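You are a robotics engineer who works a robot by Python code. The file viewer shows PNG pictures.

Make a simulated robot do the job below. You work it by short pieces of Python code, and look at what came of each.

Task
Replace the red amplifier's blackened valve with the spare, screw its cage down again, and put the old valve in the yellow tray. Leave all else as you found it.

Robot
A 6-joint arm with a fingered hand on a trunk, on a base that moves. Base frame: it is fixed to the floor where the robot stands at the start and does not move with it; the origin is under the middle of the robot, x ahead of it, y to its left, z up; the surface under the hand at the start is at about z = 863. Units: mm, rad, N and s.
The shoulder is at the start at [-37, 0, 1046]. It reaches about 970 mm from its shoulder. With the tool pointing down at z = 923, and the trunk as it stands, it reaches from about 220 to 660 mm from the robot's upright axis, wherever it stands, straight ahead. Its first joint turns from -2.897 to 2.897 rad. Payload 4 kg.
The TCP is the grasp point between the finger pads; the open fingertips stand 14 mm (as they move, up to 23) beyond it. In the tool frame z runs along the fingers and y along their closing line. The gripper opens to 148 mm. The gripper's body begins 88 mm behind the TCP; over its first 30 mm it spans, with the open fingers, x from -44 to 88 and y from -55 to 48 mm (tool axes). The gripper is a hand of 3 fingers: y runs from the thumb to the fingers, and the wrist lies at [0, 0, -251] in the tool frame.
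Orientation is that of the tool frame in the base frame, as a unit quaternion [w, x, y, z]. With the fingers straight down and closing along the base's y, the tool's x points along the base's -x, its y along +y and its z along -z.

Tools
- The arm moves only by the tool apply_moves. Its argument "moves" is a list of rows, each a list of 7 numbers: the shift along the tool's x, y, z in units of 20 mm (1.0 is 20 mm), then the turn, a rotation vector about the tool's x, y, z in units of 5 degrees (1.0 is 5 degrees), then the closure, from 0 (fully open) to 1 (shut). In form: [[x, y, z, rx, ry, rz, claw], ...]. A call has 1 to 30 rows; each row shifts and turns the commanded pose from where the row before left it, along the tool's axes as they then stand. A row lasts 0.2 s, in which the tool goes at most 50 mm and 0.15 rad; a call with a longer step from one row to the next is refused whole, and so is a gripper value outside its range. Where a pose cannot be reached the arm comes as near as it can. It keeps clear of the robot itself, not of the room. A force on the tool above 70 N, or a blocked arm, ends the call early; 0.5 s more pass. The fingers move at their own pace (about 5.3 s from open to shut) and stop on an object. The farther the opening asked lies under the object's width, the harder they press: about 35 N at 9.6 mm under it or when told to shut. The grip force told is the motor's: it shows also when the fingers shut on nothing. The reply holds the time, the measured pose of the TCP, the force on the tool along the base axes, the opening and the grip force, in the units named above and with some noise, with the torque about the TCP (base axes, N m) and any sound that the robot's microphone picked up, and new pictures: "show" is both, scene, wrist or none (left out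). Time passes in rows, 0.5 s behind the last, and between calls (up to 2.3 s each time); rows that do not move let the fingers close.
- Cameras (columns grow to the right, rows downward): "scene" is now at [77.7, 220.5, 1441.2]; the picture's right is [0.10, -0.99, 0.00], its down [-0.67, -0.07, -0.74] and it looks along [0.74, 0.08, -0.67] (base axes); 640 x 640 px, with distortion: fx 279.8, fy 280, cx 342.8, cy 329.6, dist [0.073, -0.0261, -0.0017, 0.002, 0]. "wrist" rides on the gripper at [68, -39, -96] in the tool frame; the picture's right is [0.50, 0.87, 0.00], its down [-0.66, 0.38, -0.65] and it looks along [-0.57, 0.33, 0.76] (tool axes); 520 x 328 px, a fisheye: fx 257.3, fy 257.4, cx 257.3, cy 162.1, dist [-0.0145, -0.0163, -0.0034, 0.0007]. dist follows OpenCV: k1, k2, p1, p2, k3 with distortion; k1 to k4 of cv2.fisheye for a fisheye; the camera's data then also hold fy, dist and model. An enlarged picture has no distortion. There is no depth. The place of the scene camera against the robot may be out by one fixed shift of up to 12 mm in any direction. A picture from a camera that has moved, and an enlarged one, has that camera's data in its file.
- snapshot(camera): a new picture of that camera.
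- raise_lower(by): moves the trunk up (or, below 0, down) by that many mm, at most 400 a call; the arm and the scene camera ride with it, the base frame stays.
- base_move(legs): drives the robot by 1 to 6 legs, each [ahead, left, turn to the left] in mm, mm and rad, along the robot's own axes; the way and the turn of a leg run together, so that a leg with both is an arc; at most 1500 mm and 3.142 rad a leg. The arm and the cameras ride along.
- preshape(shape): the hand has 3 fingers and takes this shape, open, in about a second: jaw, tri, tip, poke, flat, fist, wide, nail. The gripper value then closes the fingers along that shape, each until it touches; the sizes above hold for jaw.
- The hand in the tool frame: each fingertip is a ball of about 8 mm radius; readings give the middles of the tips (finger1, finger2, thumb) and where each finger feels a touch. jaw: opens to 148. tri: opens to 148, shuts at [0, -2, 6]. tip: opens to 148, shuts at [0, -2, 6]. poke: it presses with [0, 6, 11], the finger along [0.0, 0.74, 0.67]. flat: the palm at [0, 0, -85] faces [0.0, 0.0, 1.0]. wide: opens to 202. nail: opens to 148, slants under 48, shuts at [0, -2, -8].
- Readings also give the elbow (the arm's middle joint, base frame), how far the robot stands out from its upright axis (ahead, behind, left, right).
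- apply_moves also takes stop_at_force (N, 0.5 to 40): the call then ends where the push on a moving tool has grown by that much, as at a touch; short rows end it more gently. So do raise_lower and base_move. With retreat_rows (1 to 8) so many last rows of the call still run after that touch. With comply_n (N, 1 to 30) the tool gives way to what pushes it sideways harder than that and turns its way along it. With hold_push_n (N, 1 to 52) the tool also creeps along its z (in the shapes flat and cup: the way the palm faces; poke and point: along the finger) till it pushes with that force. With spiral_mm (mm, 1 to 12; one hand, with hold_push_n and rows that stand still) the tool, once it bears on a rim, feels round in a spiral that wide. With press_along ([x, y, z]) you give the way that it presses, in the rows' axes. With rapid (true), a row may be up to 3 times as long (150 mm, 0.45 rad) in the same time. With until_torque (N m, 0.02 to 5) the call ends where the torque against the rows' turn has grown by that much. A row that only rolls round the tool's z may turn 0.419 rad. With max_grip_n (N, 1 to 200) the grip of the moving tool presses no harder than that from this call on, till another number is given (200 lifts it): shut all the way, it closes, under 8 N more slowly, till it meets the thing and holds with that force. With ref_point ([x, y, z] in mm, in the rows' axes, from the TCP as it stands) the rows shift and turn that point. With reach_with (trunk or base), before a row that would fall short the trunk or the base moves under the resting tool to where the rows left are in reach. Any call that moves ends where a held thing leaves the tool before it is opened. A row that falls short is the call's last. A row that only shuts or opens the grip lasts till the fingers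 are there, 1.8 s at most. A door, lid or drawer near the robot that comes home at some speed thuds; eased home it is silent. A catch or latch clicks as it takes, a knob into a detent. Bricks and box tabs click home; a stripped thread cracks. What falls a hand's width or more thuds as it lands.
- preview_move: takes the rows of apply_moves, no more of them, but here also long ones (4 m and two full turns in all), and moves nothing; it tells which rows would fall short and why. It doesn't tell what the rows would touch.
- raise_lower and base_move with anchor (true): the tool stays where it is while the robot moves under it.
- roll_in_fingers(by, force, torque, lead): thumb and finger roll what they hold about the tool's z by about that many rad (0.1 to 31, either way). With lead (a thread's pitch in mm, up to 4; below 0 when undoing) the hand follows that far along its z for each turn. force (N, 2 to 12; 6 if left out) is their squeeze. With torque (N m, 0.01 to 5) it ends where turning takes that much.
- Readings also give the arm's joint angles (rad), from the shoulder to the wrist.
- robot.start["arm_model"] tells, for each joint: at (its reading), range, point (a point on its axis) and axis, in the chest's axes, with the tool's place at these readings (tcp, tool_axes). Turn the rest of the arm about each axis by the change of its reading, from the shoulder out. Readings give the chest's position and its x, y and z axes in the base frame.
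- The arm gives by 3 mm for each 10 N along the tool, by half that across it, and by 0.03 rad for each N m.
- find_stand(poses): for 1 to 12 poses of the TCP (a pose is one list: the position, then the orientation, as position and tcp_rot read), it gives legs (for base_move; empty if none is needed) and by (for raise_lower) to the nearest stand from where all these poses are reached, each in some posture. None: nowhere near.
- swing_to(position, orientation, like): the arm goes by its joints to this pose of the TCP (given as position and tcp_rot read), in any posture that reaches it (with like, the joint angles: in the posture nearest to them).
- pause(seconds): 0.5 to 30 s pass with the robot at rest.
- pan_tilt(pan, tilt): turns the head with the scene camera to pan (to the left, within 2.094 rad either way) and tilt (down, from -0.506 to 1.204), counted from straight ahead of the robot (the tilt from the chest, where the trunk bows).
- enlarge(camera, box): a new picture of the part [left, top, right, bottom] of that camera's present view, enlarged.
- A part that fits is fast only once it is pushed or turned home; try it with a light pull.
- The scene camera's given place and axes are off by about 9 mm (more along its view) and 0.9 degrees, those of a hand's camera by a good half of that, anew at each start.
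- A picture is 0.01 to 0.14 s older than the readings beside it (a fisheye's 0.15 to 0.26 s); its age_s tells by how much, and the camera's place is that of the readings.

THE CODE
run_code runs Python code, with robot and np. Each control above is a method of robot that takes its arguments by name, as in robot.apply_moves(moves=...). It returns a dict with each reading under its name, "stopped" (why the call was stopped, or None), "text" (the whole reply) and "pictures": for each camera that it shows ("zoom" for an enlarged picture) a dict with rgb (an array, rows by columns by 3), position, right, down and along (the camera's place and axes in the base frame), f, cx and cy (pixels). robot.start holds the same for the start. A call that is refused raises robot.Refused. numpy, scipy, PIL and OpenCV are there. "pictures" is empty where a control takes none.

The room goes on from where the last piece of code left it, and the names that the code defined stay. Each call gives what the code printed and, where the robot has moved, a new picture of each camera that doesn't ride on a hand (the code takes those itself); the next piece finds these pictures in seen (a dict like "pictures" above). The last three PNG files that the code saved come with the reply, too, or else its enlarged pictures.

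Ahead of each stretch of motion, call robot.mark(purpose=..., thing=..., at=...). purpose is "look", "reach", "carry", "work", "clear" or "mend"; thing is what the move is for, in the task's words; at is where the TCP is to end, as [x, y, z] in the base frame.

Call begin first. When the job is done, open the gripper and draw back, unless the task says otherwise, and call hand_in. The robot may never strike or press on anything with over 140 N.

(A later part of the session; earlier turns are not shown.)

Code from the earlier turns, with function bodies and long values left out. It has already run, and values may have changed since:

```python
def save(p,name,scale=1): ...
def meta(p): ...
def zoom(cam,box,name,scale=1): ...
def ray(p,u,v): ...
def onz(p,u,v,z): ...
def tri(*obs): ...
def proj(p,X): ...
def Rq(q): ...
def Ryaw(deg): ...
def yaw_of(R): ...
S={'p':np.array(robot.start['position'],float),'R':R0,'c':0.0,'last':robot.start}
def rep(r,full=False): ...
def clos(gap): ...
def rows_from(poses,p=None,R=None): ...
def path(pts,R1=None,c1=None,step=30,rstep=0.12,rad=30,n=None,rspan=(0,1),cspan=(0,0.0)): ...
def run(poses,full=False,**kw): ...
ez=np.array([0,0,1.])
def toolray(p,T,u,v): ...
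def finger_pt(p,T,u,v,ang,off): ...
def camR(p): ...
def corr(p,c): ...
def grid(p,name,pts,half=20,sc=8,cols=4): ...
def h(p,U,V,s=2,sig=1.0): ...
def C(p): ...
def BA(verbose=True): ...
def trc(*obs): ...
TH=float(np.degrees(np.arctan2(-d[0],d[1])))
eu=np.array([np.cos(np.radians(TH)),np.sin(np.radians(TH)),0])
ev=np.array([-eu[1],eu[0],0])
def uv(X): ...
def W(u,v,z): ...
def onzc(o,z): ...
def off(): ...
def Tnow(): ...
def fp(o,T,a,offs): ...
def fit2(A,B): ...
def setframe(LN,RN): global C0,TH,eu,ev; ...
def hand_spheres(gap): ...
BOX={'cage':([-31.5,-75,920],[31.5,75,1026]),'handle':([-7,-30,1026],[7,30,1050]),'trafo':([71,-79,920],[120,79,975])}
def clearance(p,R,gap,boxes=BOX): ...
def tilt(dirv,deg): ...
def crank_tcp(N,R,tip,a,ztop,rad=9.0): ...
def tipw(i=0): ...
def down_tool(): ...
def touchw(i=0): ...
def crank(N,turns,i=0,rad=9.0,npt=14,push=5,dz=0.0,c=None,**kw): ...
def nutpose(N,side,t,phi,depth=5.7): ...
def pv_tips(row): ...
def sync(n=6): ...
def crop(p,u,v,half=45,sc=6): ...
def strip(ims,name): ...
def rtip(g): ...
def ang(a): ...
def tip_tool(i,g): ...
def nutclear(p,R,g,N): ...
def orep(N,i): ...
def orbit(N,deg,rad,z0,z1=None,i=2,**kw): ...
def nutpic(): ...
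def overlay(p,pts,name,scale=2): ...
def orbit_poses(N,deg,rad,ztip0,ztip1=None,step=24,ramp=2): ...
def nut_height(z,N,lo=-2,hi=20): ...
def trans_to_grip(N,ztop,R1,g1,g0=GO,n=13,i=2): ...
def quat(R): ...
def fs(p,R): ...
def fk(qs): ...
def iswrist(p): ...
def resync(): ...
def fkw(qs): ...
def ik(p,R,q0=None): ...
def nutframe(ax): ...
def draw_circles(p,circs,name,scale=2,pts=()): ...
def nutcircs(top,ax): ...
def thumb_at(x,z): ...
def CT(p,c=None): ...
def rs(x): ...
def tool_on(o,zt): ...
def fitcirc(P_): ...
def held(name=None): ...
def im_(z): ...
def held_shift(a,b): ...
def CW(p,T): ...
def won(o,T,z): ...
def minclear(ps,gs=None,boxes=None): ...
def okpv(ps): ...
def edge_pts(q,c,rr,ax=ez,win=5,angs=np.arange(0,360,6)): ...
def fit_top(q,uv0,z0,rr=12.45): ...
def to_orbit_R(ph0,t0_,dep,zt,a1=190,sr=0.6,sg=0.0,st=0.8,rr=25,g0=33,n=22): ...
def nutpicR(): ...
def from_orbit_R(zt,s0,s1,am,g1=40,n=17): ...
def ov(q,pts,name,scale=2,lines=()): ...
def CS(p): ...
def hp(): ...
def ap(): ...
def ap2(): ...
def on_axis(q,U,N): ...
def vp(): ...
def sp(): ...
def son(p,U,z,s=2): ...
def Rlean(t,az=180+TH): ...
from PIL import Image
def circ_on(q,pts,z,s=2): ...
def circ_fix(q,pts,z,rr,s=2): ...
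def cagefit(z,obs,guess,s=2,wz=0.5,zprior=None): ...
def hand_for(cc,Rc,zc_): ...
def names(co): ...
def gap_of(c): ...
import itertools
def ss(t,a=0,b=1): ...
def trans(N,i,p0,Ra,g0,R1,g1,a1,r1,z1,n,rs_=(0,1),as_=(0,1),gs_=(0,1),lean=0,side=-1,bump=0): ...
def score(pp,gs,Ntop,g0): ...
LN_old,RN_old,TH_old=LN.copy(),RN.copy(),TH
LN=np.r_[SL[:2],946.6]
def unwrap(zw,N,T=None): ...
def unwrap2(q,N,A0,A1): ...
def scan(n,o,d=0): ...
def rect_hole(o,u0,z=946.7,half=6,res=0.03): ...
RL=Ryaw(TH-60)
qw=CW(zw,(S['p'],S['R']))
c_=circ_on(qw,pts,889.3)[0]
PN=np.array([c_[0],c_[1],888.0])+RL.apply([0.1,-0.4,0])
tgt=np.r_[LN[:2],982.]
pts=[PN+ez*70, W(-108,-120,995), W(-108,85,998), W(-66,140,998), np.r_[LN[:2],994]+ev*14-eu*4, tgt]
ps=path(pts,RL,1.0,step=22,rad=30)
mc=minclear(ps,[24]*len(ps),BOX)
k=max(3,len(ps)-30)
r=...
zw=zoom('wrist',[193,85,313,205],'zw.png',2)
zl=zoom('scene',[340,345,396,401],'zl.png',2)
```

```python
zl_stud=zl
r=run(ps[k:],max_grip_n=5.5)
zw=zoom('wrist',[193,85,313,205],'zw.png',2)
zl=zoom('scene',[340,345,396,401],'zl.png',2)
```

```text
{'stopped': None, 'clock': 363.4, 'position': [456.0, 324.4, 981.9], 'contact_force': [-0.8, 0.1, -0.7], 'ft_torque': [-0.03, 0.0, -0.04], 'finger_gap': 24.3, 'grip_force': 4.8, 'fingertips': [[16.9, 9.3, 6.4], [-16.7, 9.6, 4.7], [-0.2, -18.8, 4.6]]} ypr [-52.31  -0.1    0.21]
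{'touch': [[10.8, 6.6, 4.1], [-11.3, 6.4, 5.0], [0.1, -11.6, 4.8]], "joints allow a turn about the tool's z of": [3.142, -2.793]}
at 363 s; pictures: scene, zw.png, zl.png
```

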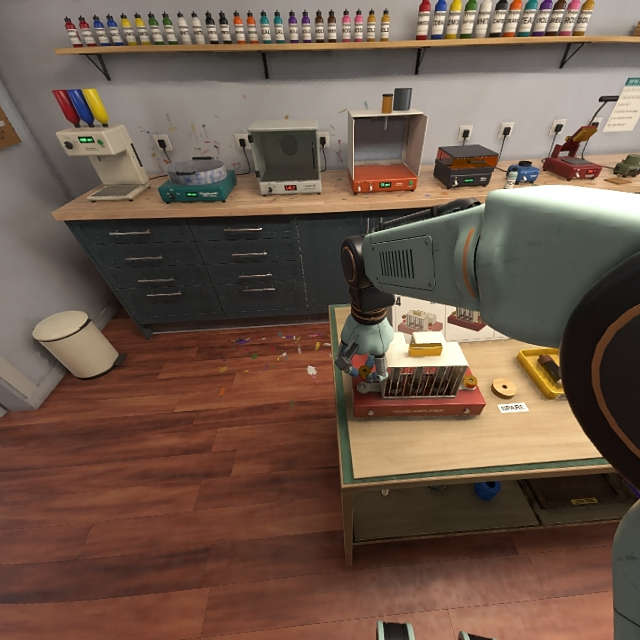

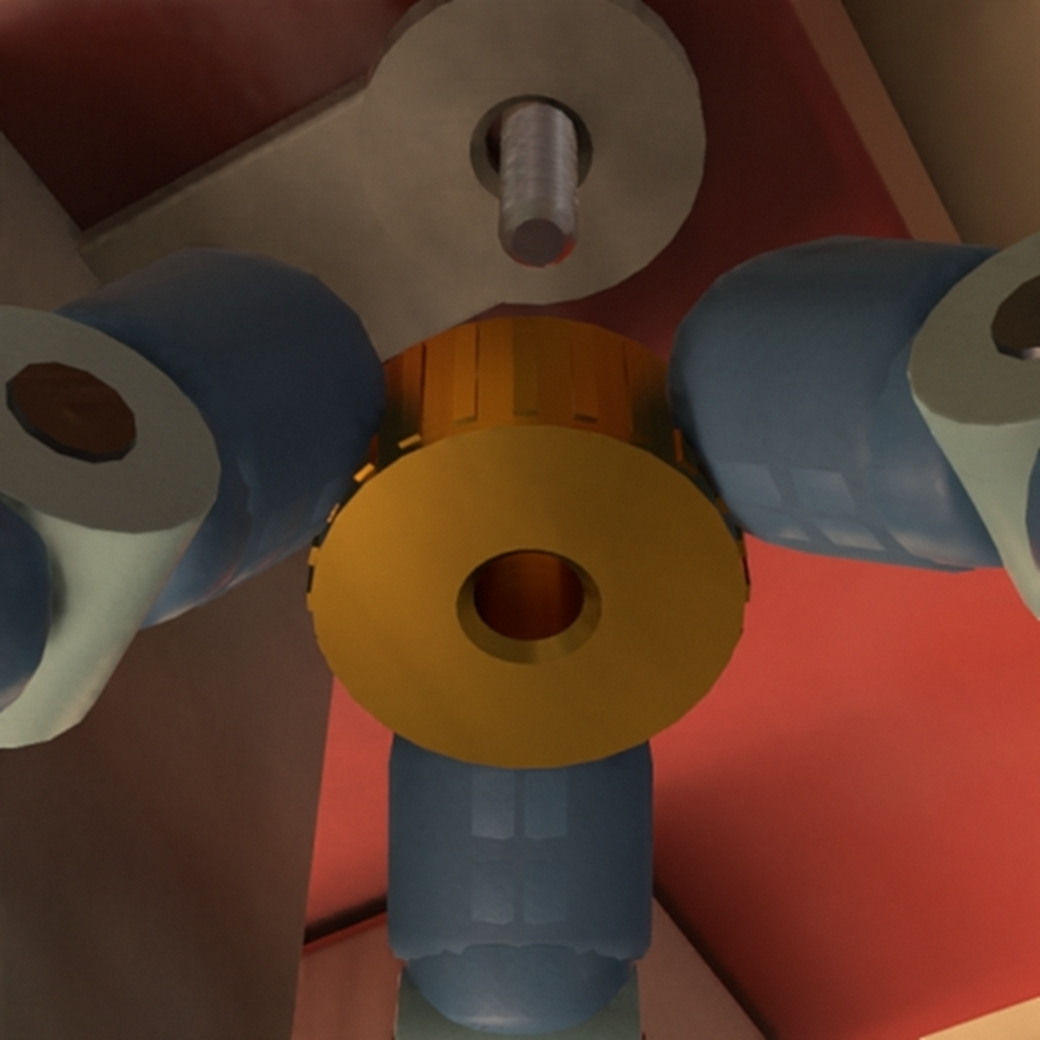

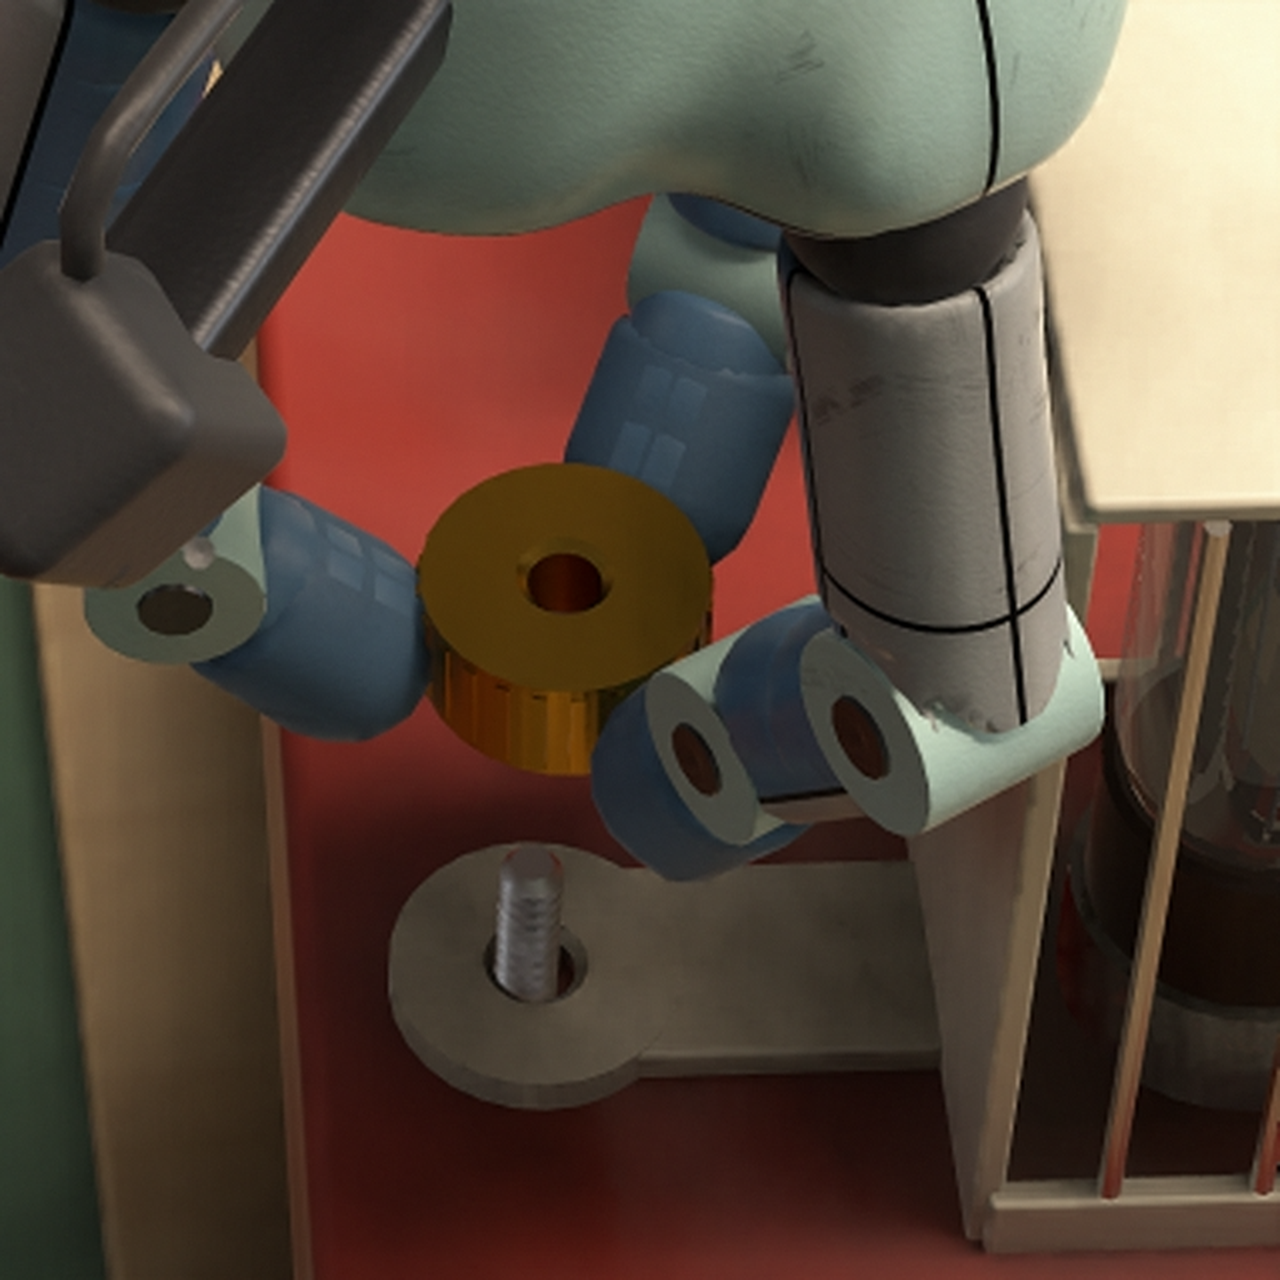

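```python
qw=CW(zw,(S['p'],S['R']))
for dz in (38,39,40,41,42):
    zn_=984.
    a=onz(qw,529.5/2-.5,607.5/2-.5,zn_); b=onz(qw,538.5/2-.5,241.5/2-.5,zn_-dz)
    a2=son(zl,(565,574),945+dz); b2=son(zl,(532,863),945)
    print(dz,'wrist stud-nut',(b-a)[:2],'scene',(b2-a2)[:2])
```

```text
38 wrist stud-nut [-2.26  1.17] scene [-3.31  1.34]
39 wrist stud-nut [-1.75  0.96] scene [-2.49  1.34]
40 wrist stud-nut [-1.24  0.74] scene [-1.67  1.34]
41 wrist stud-nut [-0.73  0.52] scene [-0.85  1.34]
42 wrist stud-nut [-0.22  0.3 ] scene [-0.03  1.34]
at 363 s; pictures: none, as the robot has not moved
```

```python
xy=S['p'][:2]+np.array([-1.2,1.0])
zs_=(977,971,966,962.5,960,957.5,955,952.5,950.3,948.5,947.2,946.2)
ps=[(np.r_[xy,z],Ryaw(TH-60+min(4.5,1.5*(i+1))),1.0) for i,z in enumerate(zs_)]
r=run(ps,max_grip_n=5.5,stop_at_force=2.5)
if r['stopped']: sync()
zw=zoom('wrist',[193,85,313,205],'zw.png',2)
def nutpicL(): return robot.enlarge(camera='scene',box=[346,364,382,400])['pictures']['zoom']
zl=nutpicL(); save(zl,'zl.png',1)
```

```text
{'stopped': "stopped in row 12: the force on the tool changed by as much as was asked; the commanded pose now lies on the row's line, as far along as the tool got", 'clock': 366.6, 'position': [453.6, 325.5, 948.1], 'contact_force': [0.4, 0.4, -2.1], 'ft_torque': [0.01, 0.04, -0.02], 'finger_gap': 22.6, 'grip_force': 5.3, 'fingertips': [[16.6, 9.9, 4.8], [-15.6, 8.8, 6.0], [-0.6, -17.8, 6.4]]} ypr [-48.05  -0.09   0.21]
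{'touch': [[10.5, 6.4, 4.0], [-11.0, 5.8, 6.1], [-0.2, -11.8, 6.4]], "joints allow a turn about the tool's z of": [3.142, -2.618], 'stopped in row 12': "the force on the tool changed by as much as was asked; the commanded pose now lies on the row's line, as far along as the tool got"}
STOPPED stopped in row 12: the force on the tool changed by as much as was asked; the commanded pose now lies on the row's line, as far along as the tool got
sync [452.94 325.37 947.78] was [453.6 325.5 948.1] meas [453.6, 325.5, 948.1]
at 367 s; pictures: scene, zw.png, zl.png
```

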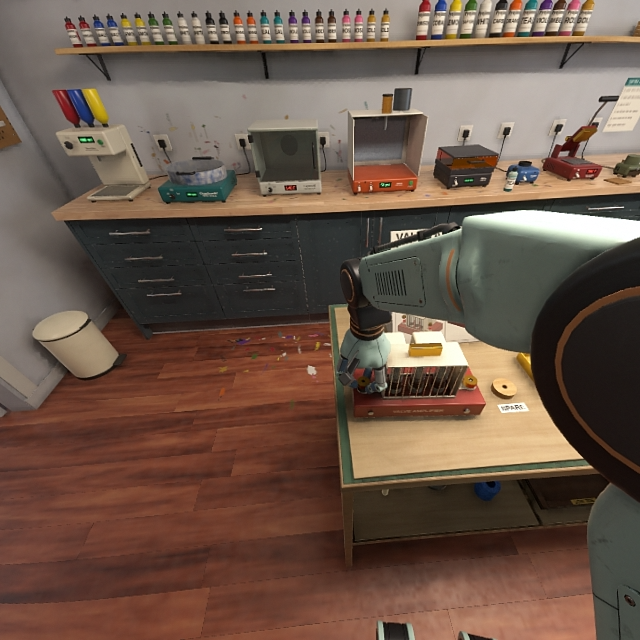

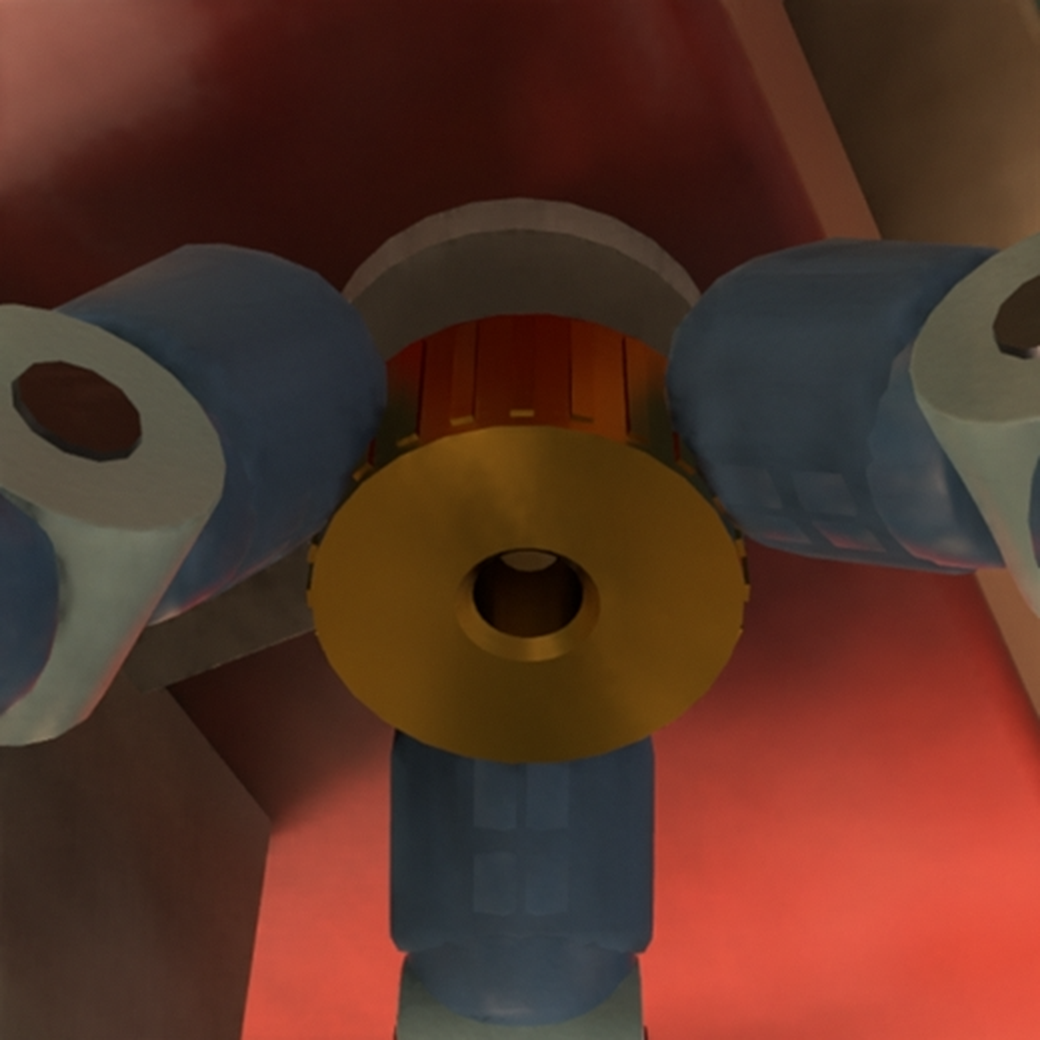

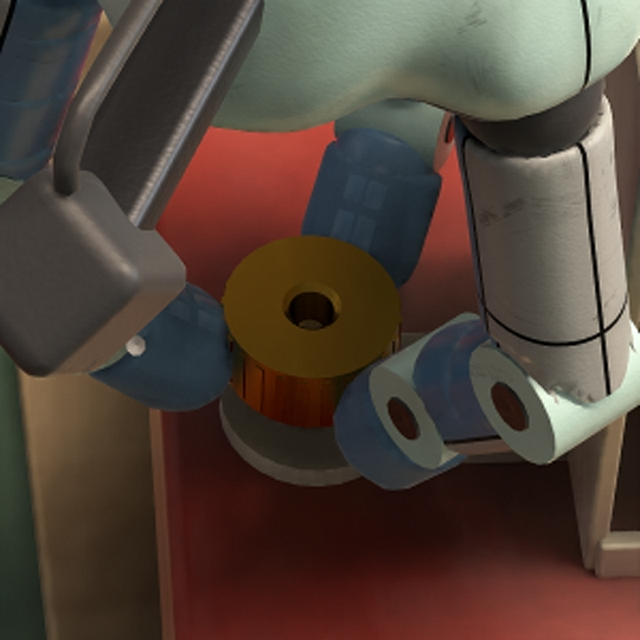

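```python
robot.mark(purpose='work',thing='left thumb nut',at=[float(x) for x in S['p']])
p=S['p'].copy()
ps=[(p-ez*0.8,Ryaw(TH-60+2),1.0),(p-ez*1.2,Ryaw(TH-60-1),1.0),(p-ez*1.2,Ryaw(TH-60-4),1.0)]
r=run(ps+[ps[-1]]*2,max_grip_n=6)
NL=np.array([453.4,325.2,950.2])
res=[]
for rs0,rs1,a1,as1,lean in itertools.product((0,0.1),(0.8,1.0),(180,195,210,225),(0.6,1.0),(0,8)):
    pp,gs=trans(NL,2,S['p'],S['R'],35,Ryaw(TH),110,a1,23,943.3,16,(rs0,rs1),(0,as1),(0,0.95),lean,side=1)
    res.append((score(pp,gs,NL,35),rs0,rs1,a1,as1,lean))
res.sort(key=lambda x:-(x[0][0]+3*x[0][1])); print(res[:8])
zl=nutpicL(); save(zl,'zl.png',1)
```

```text
{'stopped': None, 'clock': 367.6, 'position': [454.0, 325.0, 948.3], 'contact_force': [0.6, 2.3, 2.2], 'ft_torque': [0.01, -0.02, 0.03], 'finger_gap': 23.1, 'grip_force': 6.3, 'fingertips': [[17.2, 9.2, 6.5], [-14.5, 9.4, 5.3], [0.3, -18.3, 5.9]]} ypr [-56.21  -0.05   0.1 ]
{'mean force': [0.32, 2.01, 1.59], 'touch': [[12.7, 5.9, 5.9], [-9.6, 5.7, 4.8], [-0.3, -11.7, 5.1]], "joints allow a turn about the tool's z of": [2.967, -2.793]}
[((6.3, 1.1), 0, 0.8, 180, 0.6, 8), ((6.3, 1.1), 0, 0.8, 180, 1.0, 8), ((6.3, 1.1), 0, 0.8, 195, 0.6, 8), ((6.3, 1.1), 0, 0.8, 195, 1.0, 8), ((6.3, 1.1), 0, 1.0, 180, 0.6, 8), ((6.3, 1.1), 0, 1.0, 180, 1.0, 8), ((6.3, 1.1), 0, 1.0, 195, 0.6, 8), ((6.3, 1.1), 0, 1.0, 195, 1.0, 8)]
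at 368 s; pictures: scene, zl.png
```

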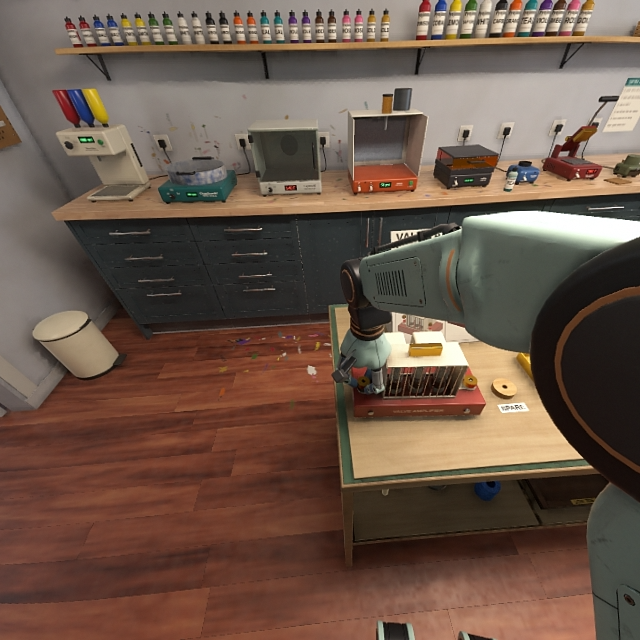

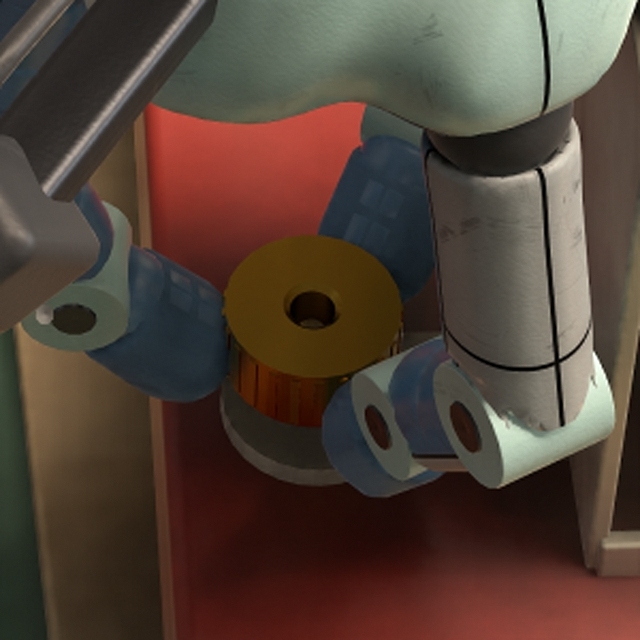

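```python
best=None
for lean in (0,3,5,8):
    pp,gs=trans(NL,2,S['p']+ez*1.0,S['R'],35,Ryaw(TH),110,185,23,943.3,16,(0,1.0),(0,0.6),(0,0.95),lean,side=1)
    mc=minclear(pp,gs,BOX); sc_=score(pp,gs,NL,35); print(lean,sc_,mc)
    val=min(sc_[0],mc['chassis'])
    if best is None or val>best[0]+0.3: best=(val,lean,pp)
print(best[:2]); assert best[0]>3
r=run([(S['p']+ez*1.0,S['R'],clos(35))]*3)
if not r['stopped'] and r['finger_gap']>31:
    okpv(best[2]); r=run(best[2])
zl=nutpicL(); save(zl,'zl.png',1)
print(tipw(2)-NL, r['fingertips'])
w=robot.snapshot(camera='wrist')['pictures']['wrist']; save(w,'w.png',2)
```

```text
0 (6.3, 1.1) {'cage': 6.3, 'handle': 33.1, 'trafo': 18.5, 'chassis': 8.3, 'spare': 276.8}
3 (6.4, 1.1) {'cage': 6.4, 'handle': 33.4, 'trafo': 19.0, 'chassis': 8.0, 'spare': 276.9}
5 (6.5, 1.1) {'cage': 6.5, 'handle': 33.5, 'trafo': 19.2, 'chassis': 7.1, 'spare': 276.9}
8 (6.6, 1.1) {'cage': 6.6, 'handle': 33.7, 'trafo': 19.4, 'chassis': 5.7, 'spare': 276.9}
(6.3, 0)
{'stopped': None, 'clock': 368.7, 'position': [453.6, 323.6, 947.5], 'contact_force': [-0.2, 0.5, 0.3], 'ft_torque': [-0.03, -0.02, -0.02], 'finger_gap': 35.0, 'grip_force': 0.1, 'fingertips': [[22.1, 11.9, 5.4], [-21.3, 13.2, 4.7], [-0.7, -24.3, 4.6]]} ypr [-56.21  -0.05   0.1 ]
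{'mean force': [-0.09, 0.31, 0.49], "joints allow a turn about the tool's z of": [2.967, -2.793]}
16 every row is in reach
{'stopped': None, 'clock': 372.2, 'position': [424.1, 382.1, 949.5], 'contact_force': [0.0, 0.5, -0.1], 'ft_torque': [-0.03, -0.03, -0.01], 'finger_gap': 108.0, 'grip_force': 0.0, 'fingertips': [[54.3, 30.8, 6.4], [-54.2, 32.4, 6.5], [0.3, -62.8, 6.2]]} ypr [ 7.34  0.11 -0.01]
{"joints allow a turn about the tool's z of": [4.014, -1.92]}
[-21.59  -5.42  -6.91] [[54.3, 30.8, 6.4], [-54.2, 32.4, 6.5], [0.3, -62.8, 6.2]]
at 372 s; pictures: scene, zl.png, w.png
```

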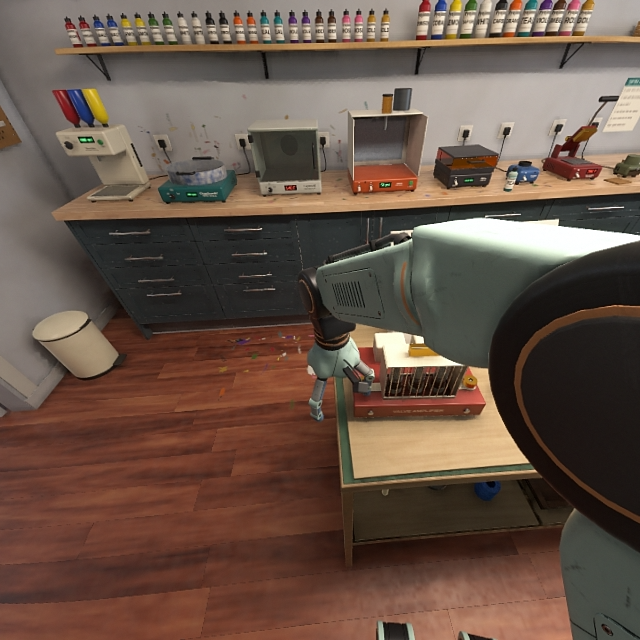

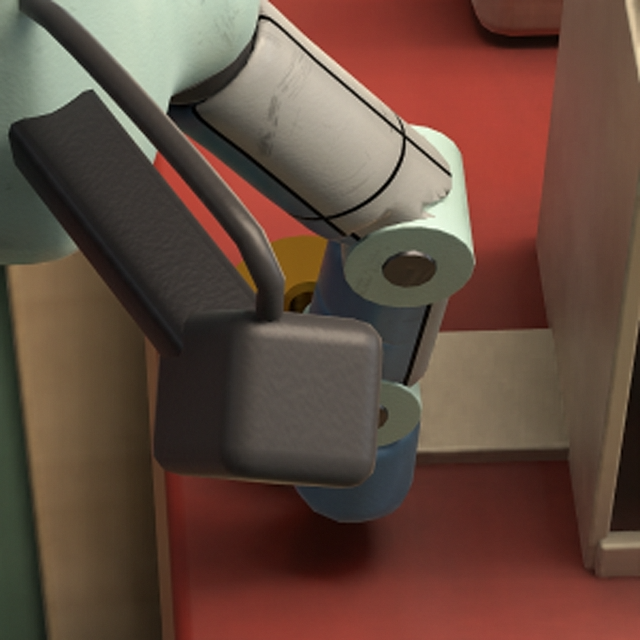

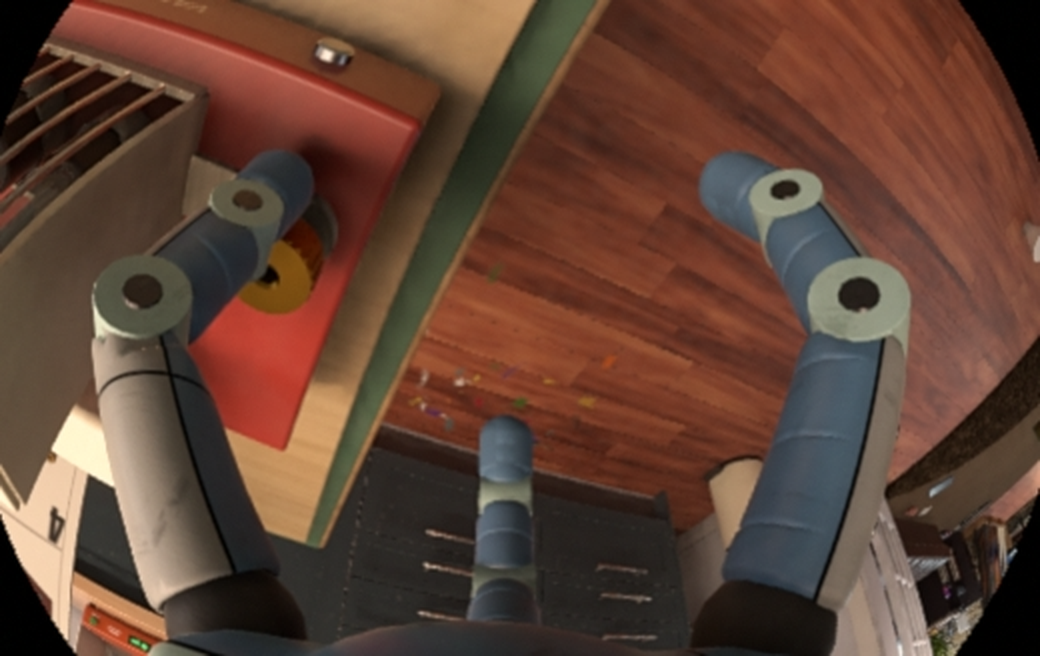

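```python
TIP=np.array([-0.3,-62.5,6.]); OL=np.array([453.8,325.0,947.])
o_=orbit_poses(OL,-545,(15.1,14.3),943.4,942.2); print(len(o_),minclear(o_,[110]*len(o_),BOX))
r=orbit(OL,-545,(15.1,14.3),943.4,942.2,i=2)
LNs=np.array([453.1,324.55,947])+np.r_[(LN-LN_old)[:2],0]
zl=nutpicL(); save(zl,'zl.png',1); histL=[zl]; print(nut_height(zl,LNs))
```

```text
23 {'cage': 14.0, 'handle': 66.7, 'trafo': 55.3, 'chassis': 8.9, 'spare': 281.3}
{'stopped': None, 'clock': 377.3, 'position': [463.7, 389.9, 946.5], 'contact_force': [2.8, 1.2, 0.0], 'ft_torque': [0.04, 0.0, 0.23], 'finger_gap': 110.4, 'grip_force': 0.1, 'fingertips': [[54.3, 30.8, 6.4], [-54.2, 32.4, 6.5], [-0.4, -69.6, 5.0]]} ypr [8.15 0.01 0.11]
{'touch': [None, None, [6.4, -66.7, 2.0]], "joints allow a turn about the tool's z of": [4.014, -1.745]}
  angle 349 r 20.5 z -5.6 Fr 2.5 Ft 1.7 Fz 0.0
(2.4, 0.68)
at 377 s; pictures: scene, zl.png
```

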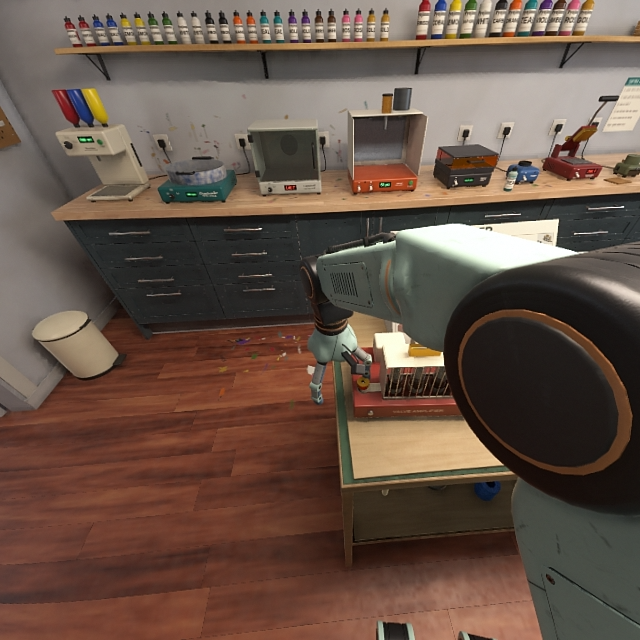

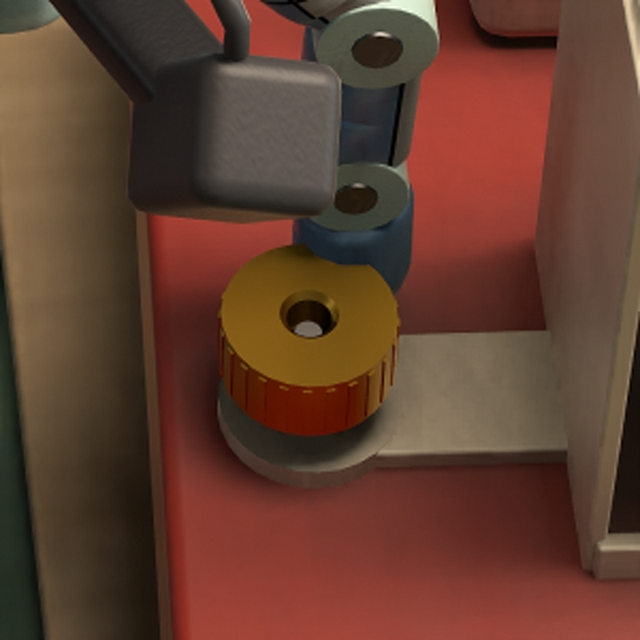

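```python
q=CS(zl); a=proj(q,np.r_[LN[:2],945]); b=proj(q,np.r_[LN[:2],946]); print(a,b-a)
r=orbit(OL,-360,(15.1,14.3),942.2,941.3,i=2)
zl=nutpicL(); histL.append(zl); hgt=nut_height(zl,LNs); print(hgt)
if not r['stopped'] and hgt[0]>1.2:
    r=orbit(OL,-360,(15.1,14.3),941.3,940.6,i=2)
    zl=nutpicL(); histL.append(zl); hgt=nut_height(zl,LNs); print(hgt)
strip([Image.fromarray(z['rgb'][230:500,200:420]).resize((528,648),Image.LANCZOS) for z in histL[-3:]],'n.png')
```

```text
[308.2  331.85] [ 0.25 -4.15]
{'stopped': None, 'clock': 380.8, 'position': [459.8, 388.6, 946.5], 'contact_force': [-0.7, -0.4, -0.4], 'ft_torque': [0.02, 0.02, 0.01], 'finger_gap': 112.3, 'grip_force': 0.1, 'fingertips': [[54.3, 30.8, 6.4], [-55.5, 31.3, 5.2], [-1.0, -74.2, 2.8]]} ypr [7.57 0.02 0.23]
{'touch': [None, None, [4.8, -69.5, 0.1]], "joints allow a turn about the tool's z of": [4.014, -1.745]}
  angle 330 r 19.4 z -3.6 Fr -0.4 Ft -0.7 Fz -0.4
(1.6, 0.67)
{'stopped': None, 'clock': 384.5, 'position': [460.4, 387.7, 945.4], 'contact_force': [0.2, -1.1, 0.1], 'ft_torque': [0.01, 0.0, 0.06], 'finger_gap': 112.7, 'grip_force': 0.0, 'fingertips': [[54.3, 30.8, 6.4], [-55.5, 31.3, 5.2], [-1.0, -74.2, 2.8]]} ypr [7.57 0.02 0.23]
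{'touch': [None, None, [4.9, -68.8, 0.8]], "joints allow a turn about the tool's z of": [4.014, -1.745]}
  angle 328 r 20.4 z -4.7 Fr 0.7 Ft -0.8 Fz 0.1
(0.6, 0.7)
at 384 s; pictures: scene, n.png
```

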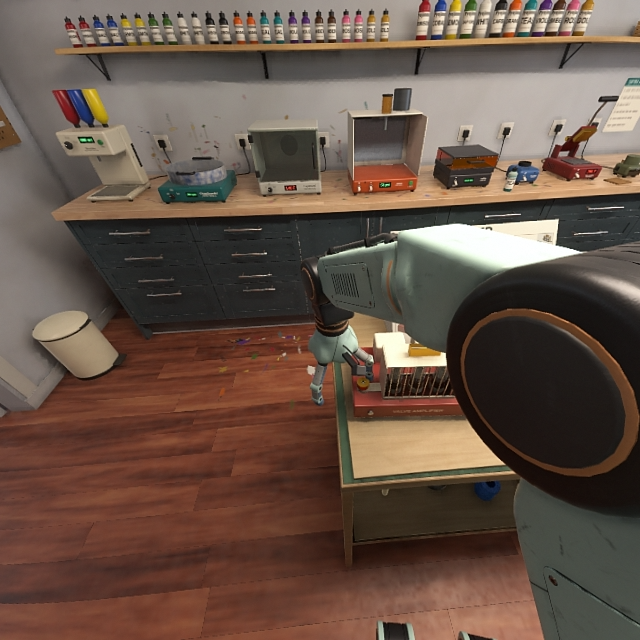

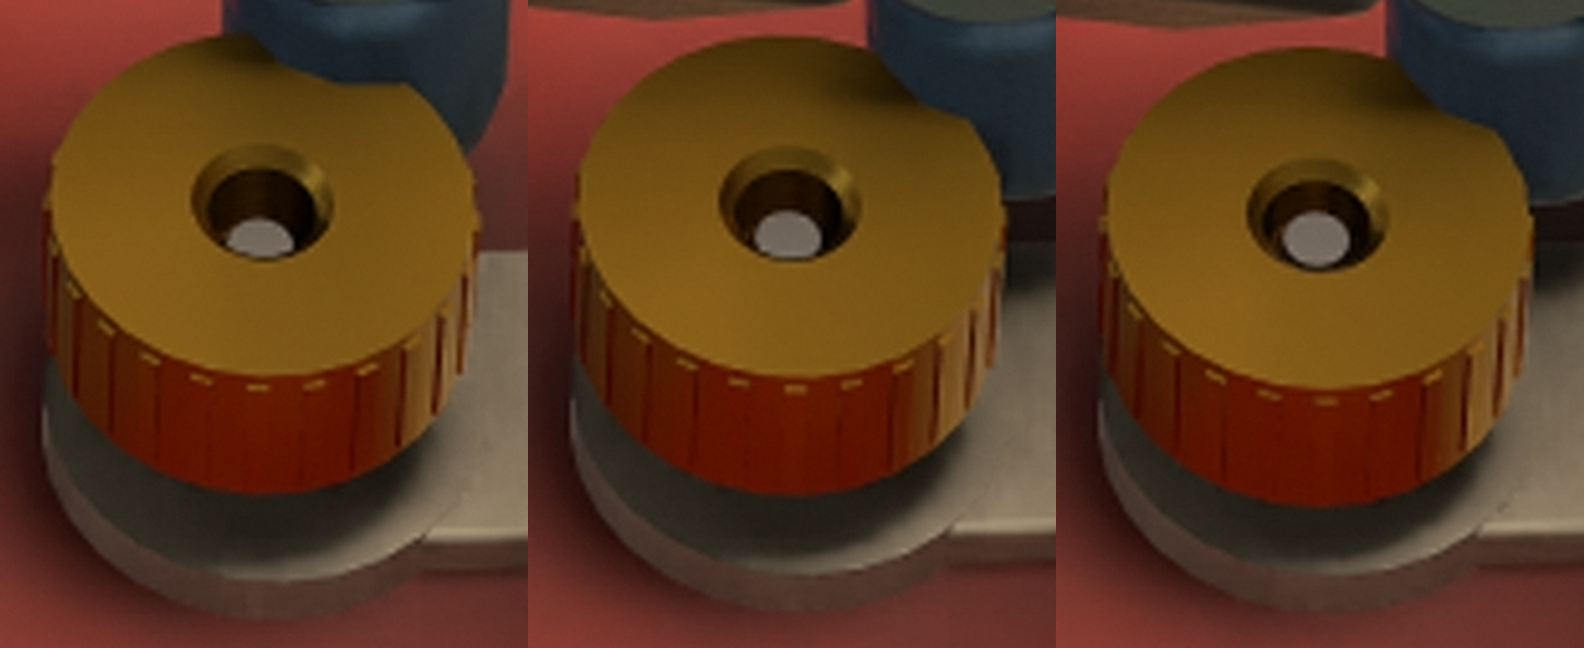

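```python
r=orbit(OL,-175,(15.1,14.3),940.6,940.4,i=2)
zl=nutpicL(); histL.append(zl)
if not r['stopped'] and np.linalg.norm(r['contact_force'])<5:
    o_=orbit_poses(OL,-150,(15.1,14.3),940.4,940.3,step=9); print(len(o_))
    r=run(o_,stop_at_force=6.5); 
    if r['stopped']: sync()
    orep(OL,2)
zl=nutpicL(); histL.append(zl); save(zl,'zl.png',1)
w=robot.snapshot(camera='wrist')['pictures']['wrist']; u0=proj(CW(w,(S['p'],S['R'])),LN)
zw=zoom('wrist',[int(u0[0])-40,int(u0[1])-40,int(u0[0])+40,int(u0[1])+40],'zw.png',1)
```

```text
{'stopped': None, 'clock': 386.6, 'position': [428.5, 383.2, 946.4], 'contact_force': [-6.8, -3.4, 0.8], 'ft_torque': [-0.06, 0.03, -0.43], 'finger_gap': 110.3, 'grip_force': 0.0, 'fingertips': [[54.3, 30.8, 6.4], [-55.5, 31.3, 5.2], [-0.2, -60.8, 6.1]]} ypr [ 6.77  0.23 -0.01]
{'touch': [None, None, [-5.9, -62.1, 2.7]], "joints allow a turn about the tool's z of": [4.014, -1.92]}
  angle 187 r 18.1 z -6.7 Fr 7.2 Ft 2.6 Fz 0.8
at 387 s; pictures: scene, zl.png, zw.png
```

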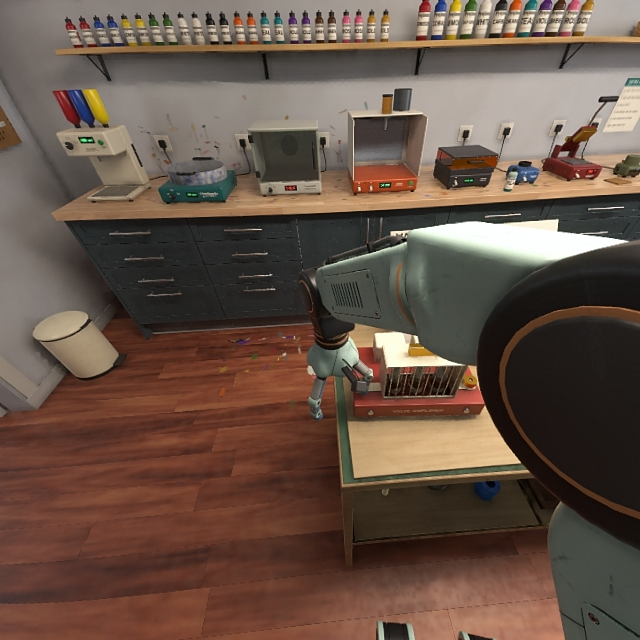

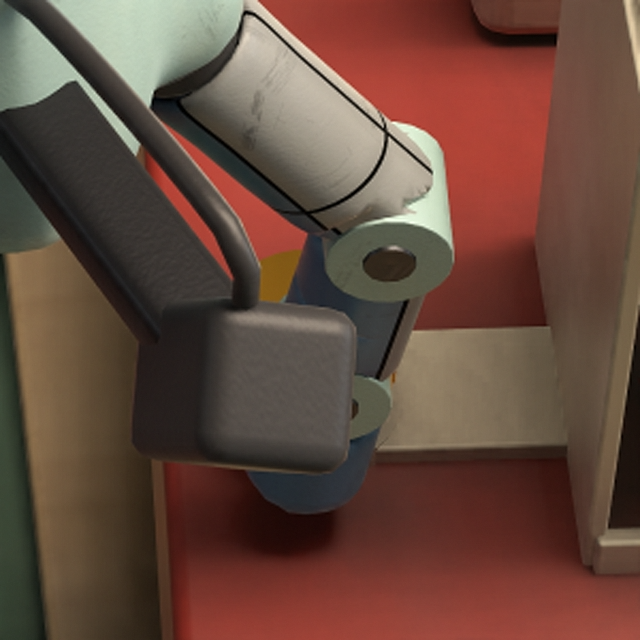

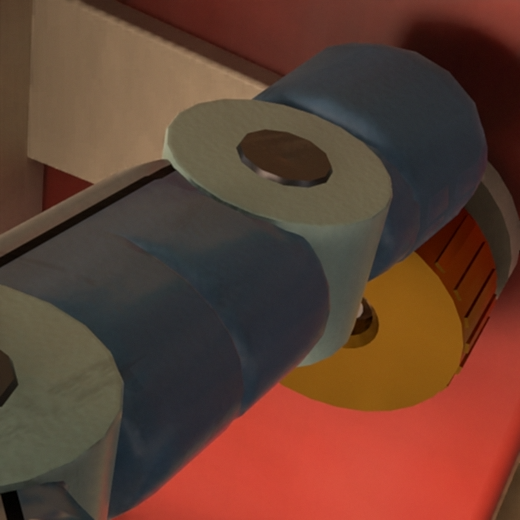

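```python
OL2=OL-eu*0.6
for j in range(6):
    o_=orbit_poses(OL2,-32,(15.3,14.3),940.4,940.4,step=16)
    r=run(o_)
    t_=tipw(2)-OL; a_=np.arctan2(t_[1],t_[0]); F_=np.array(r['contact_force']); Ft=-F_[0]*np.sin(a_)+F_[1]*np.cos(a_)
    c_=S['p']+S['R'].apply(TIP)-OL2
    orep(OL,2); print('  cmd angle',round(np.degrees(np.arctan2(c_@ev,c_@eu))))
    if r['stopped'] or Ft>4.5 or np.linalg.norm(F_)>9: break
zl=nutpicL(); histL.append(zl); save(zl,'zl.png',1)
w=robot.snapshot(camera='wrist')['pictures']['wrist']; u0=proj(CW(w,(S['p'],S['R'])),LN)
zw=zoom('wrist',[int(u0[0])-40,int(u0[1])-40,int(u0[0])+40,int(u0[1])+40],'zw.png',1)
```

```text
{'stopped': None, 'clock': 387.7, 'position': [427.1, 391.7, 946.7], 'contact_force': [-5.1, 0.4, -1.0], 'ft_torque': [0.04, 0.02, -0.32], 'finger_gap': 109.8, 'grip_force': 0.1, 'fingertips': [[54.3, 30.8, 6.4], [-55.5, 31.3, 5.2], [-0.2, -62.3, 5.4]]} ypr [6.88 0.24 0.1 ]
{'touch': [None, None, [-5.9, -63.8, 2.0]], "joints allow a turn about the tool's z of": [4.014, -1.92]}
  angle 166 r 19.7 z -5.8 Fr 5.0 Ft 0.9 Fz -1.0
  cmd angle 153
{'stopped': None, 'clock': 388.6, 'position': [429.7, 399.3, 945.7], 'contact_force': [-14.9, -0.7, -1.8], 'ft_torque': [0.17, 0.11, -1.03], 'finger_gap': 110.1, 'grip_force': 0.0, 'fingertips': [[54.3, 30.8, 6.4], [-55.5, 31.3, 5.2], [0.3, -62.9, 5.7]]} ypr [5.84 0.7  0.19]
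{'touch': [None, None, [-5.3, -71.0, 4.6]], "joints allow a turn about the tool's z of": [4.014, -1.92]}
  angle 147 r 21.5 z -7.3 Fr 12.1 Ft 8.7 Fz -1.8
  cmd angle 121
at 389 s; pictures: scene, zl.png, zw.png
```

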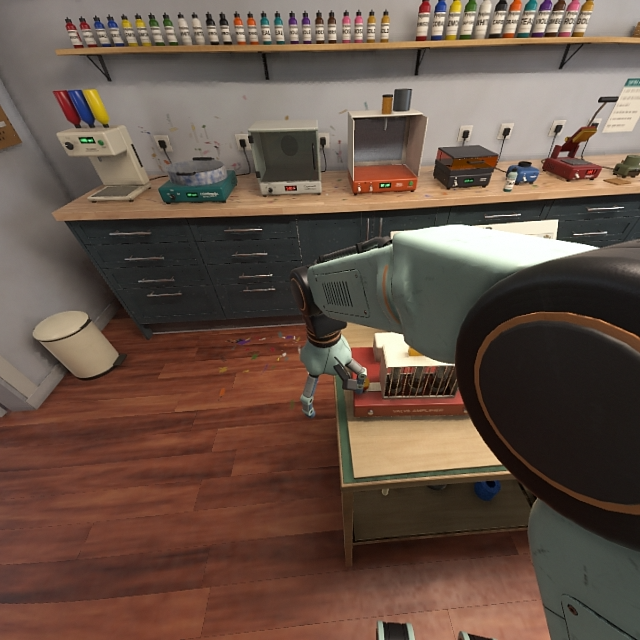

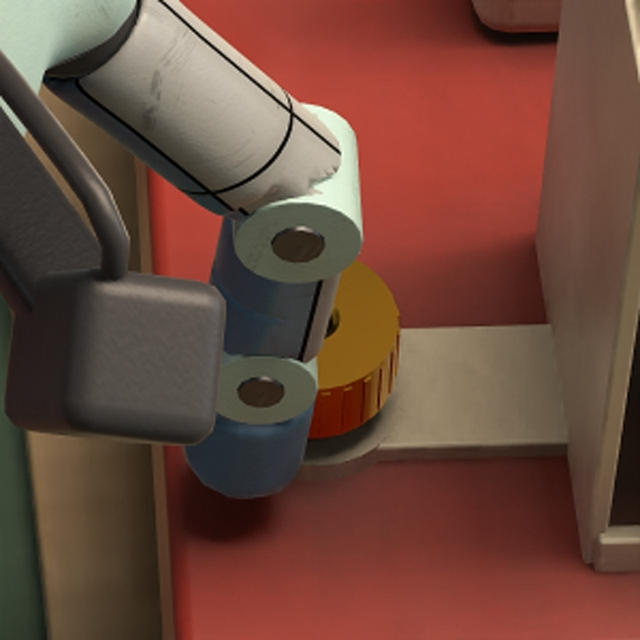

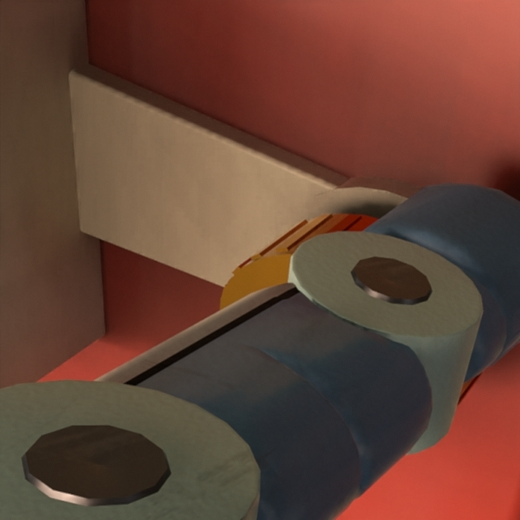

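```python
a_=np.radians(158); tipT=np.r_[OL[:2],941.5]+25*(np.cos(a_)*eu+np.sin(a_)*ev)
pT=tipT-S['R'].apply(TIP)
NLs=np.array([453.9,325.1,946.6]); pG,RG=nutpose(NLs,1,13,15,5.3)[:2]
robot.mark(purpose='reach',thing='left thumb nut',at=[float(x) for x in pG])
r=run(path([pT],S['R'],clos(110),n=3))
sync(10)
res=[]
tG=pG+RG.apply(tip_tool(2,37))-NLs; aG=np.degrees(np.arctan2(tG@ev,tG@eu)); rG=np.hypot(tG@eu,tG@ev); zG=tG[2]+NLs[2]; print(aG,rG,zG)
for rs0,rs1,as0,as1,lean,bump in itertools.product((0,0.2),(0.8,1.0),(0,0.3),(0.8,1.0),(0,5),(0,3)):
    pp,gs=trans(NLs,2,S['p'],S['R'],110,RG,37,aG,rG,zG,16,(rs0,rs1),(as0,as1),(0,0.95),lean,1,bump)
    res.append((score(pp,gs,NLs,110),minclear(pp,gs,BOX)['chassis'],rs0,rs1,as0,as1,lean,bump))
res.sort(key=lambda x:-min(x[0][0],x[0][1]+1,x[1])-0.05*(x[0][0]+x[1])); print(res[:8])
zl=nutpicL(); save(zl,'zl.png',1)
```

```text
{'stopped': None, 'clock': 389.8, 'position': [420.7, 392.1, 946.5], 'contact_force': [-0.8, -0.2, -0.4], 'ft_torque': [0.02, 0.0, -0.03], 'finger_gap': 110.1, 'grip_force': 0.0, 'fingertips': [[54.3, 30.8, 6.4], [-55.5, 31.3, 5.2], [0.3, -62.9, 5.7]]} ypr [7.34 0.01 0.23]
{"joints allow a turn about the tool's z of": [4.014, -1.92]}
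sync [420.92 393.31 946.7 ] was [420.92 393.08 947.5 ] meas [420.7, 392.1, 946.5]
-135.55469832281892 26.353931823065096 944.0857274570993
[((5.2, 3.2), 2.7, 0, 0.8, 0.3, 1.0, 0, 0), ((5.2, 3.2), 2.7, 0, 0.8, 0.3, 1.0, 5, 0), ((5.2, 3.8), 2.7, 0, 0.8, 0.3, 1.0, 5, 3), ((5.2, 3.2), 2.7, 0.2, 0.8, 0.3, 1.0, 0, 0), ((5.2, 3.2), 2.7, 0.2, 0.8, 0.3, 1.0, 5, 0), ((5.2, 3.8), 2.7, 0.2, 0.8, 0.3, 1.0, 5, 3), ((5.1, 3.2), 2.7, 0, 0.8, 0, 1.0, 5, 0), ((5.1, 3.2), 2.7, 0, 1.0, 0.3, 1.0, 5, 0)]
at 390 s; pictures: scene, zl.png
```

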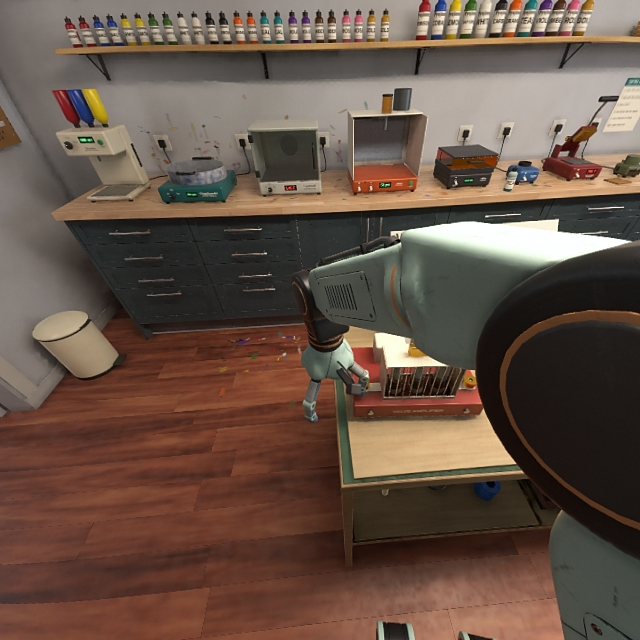

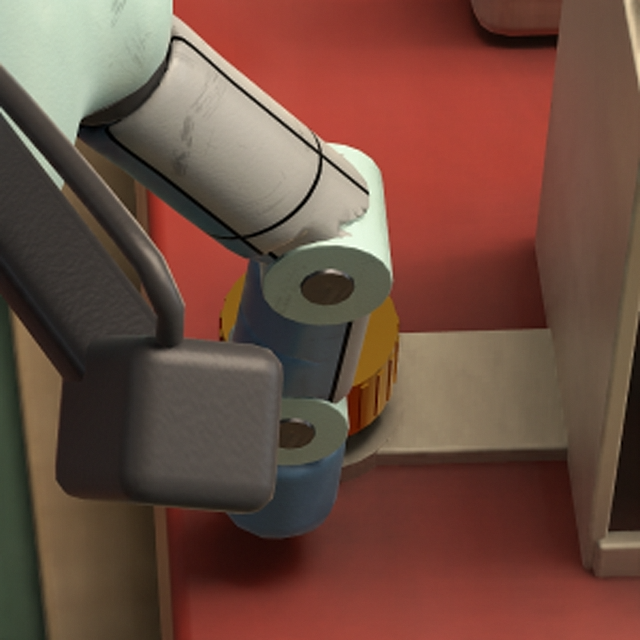

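```python
pp,gs=trans(NLs,2,S['p'],S['R'],110,RG,37,aG,rG,zG,16,(0,0.85),(0.3,1.0),(0,0.95),3,1,2)
print(score(pp,gs,NLs,110),minclear(pp,gs,BOX)); okpv(pp)
r=run(pp)
zwa=zoom('wrist',[193,95,313,215],'zw.png',2)
zl=nutpicL(); save(zl,'zl.png',1)
```

```text
(5.2, 3.6) {'cage': 5.3, 'handle': 54.6, 'trafo': 32.2, 'chassis': 2.7, 'spare': 278.5}
16 every row is in reach
{'stopped': None, 'clock': 393.5, 'position': [452.6, 326.8, 946.4], 'contact_force': [-0.3, 0.5, -0.4], 'ft_torque': [0.01, 0.01, -0.06], 'finger_gap': 38.3, 'grip_force': 0.3, 'fingertips': [[22.5, 13.5, 5.3], [-20.8, 12.3, 5.2], [-0.1, -26.9, 5.9]]} ypr [-37.97  -4.8  -12.22]
{"joints allow a turn about the tool's z of": [3.142, -2.793]}
at 393 s; pictures: scene, zw.png, zl.png
```

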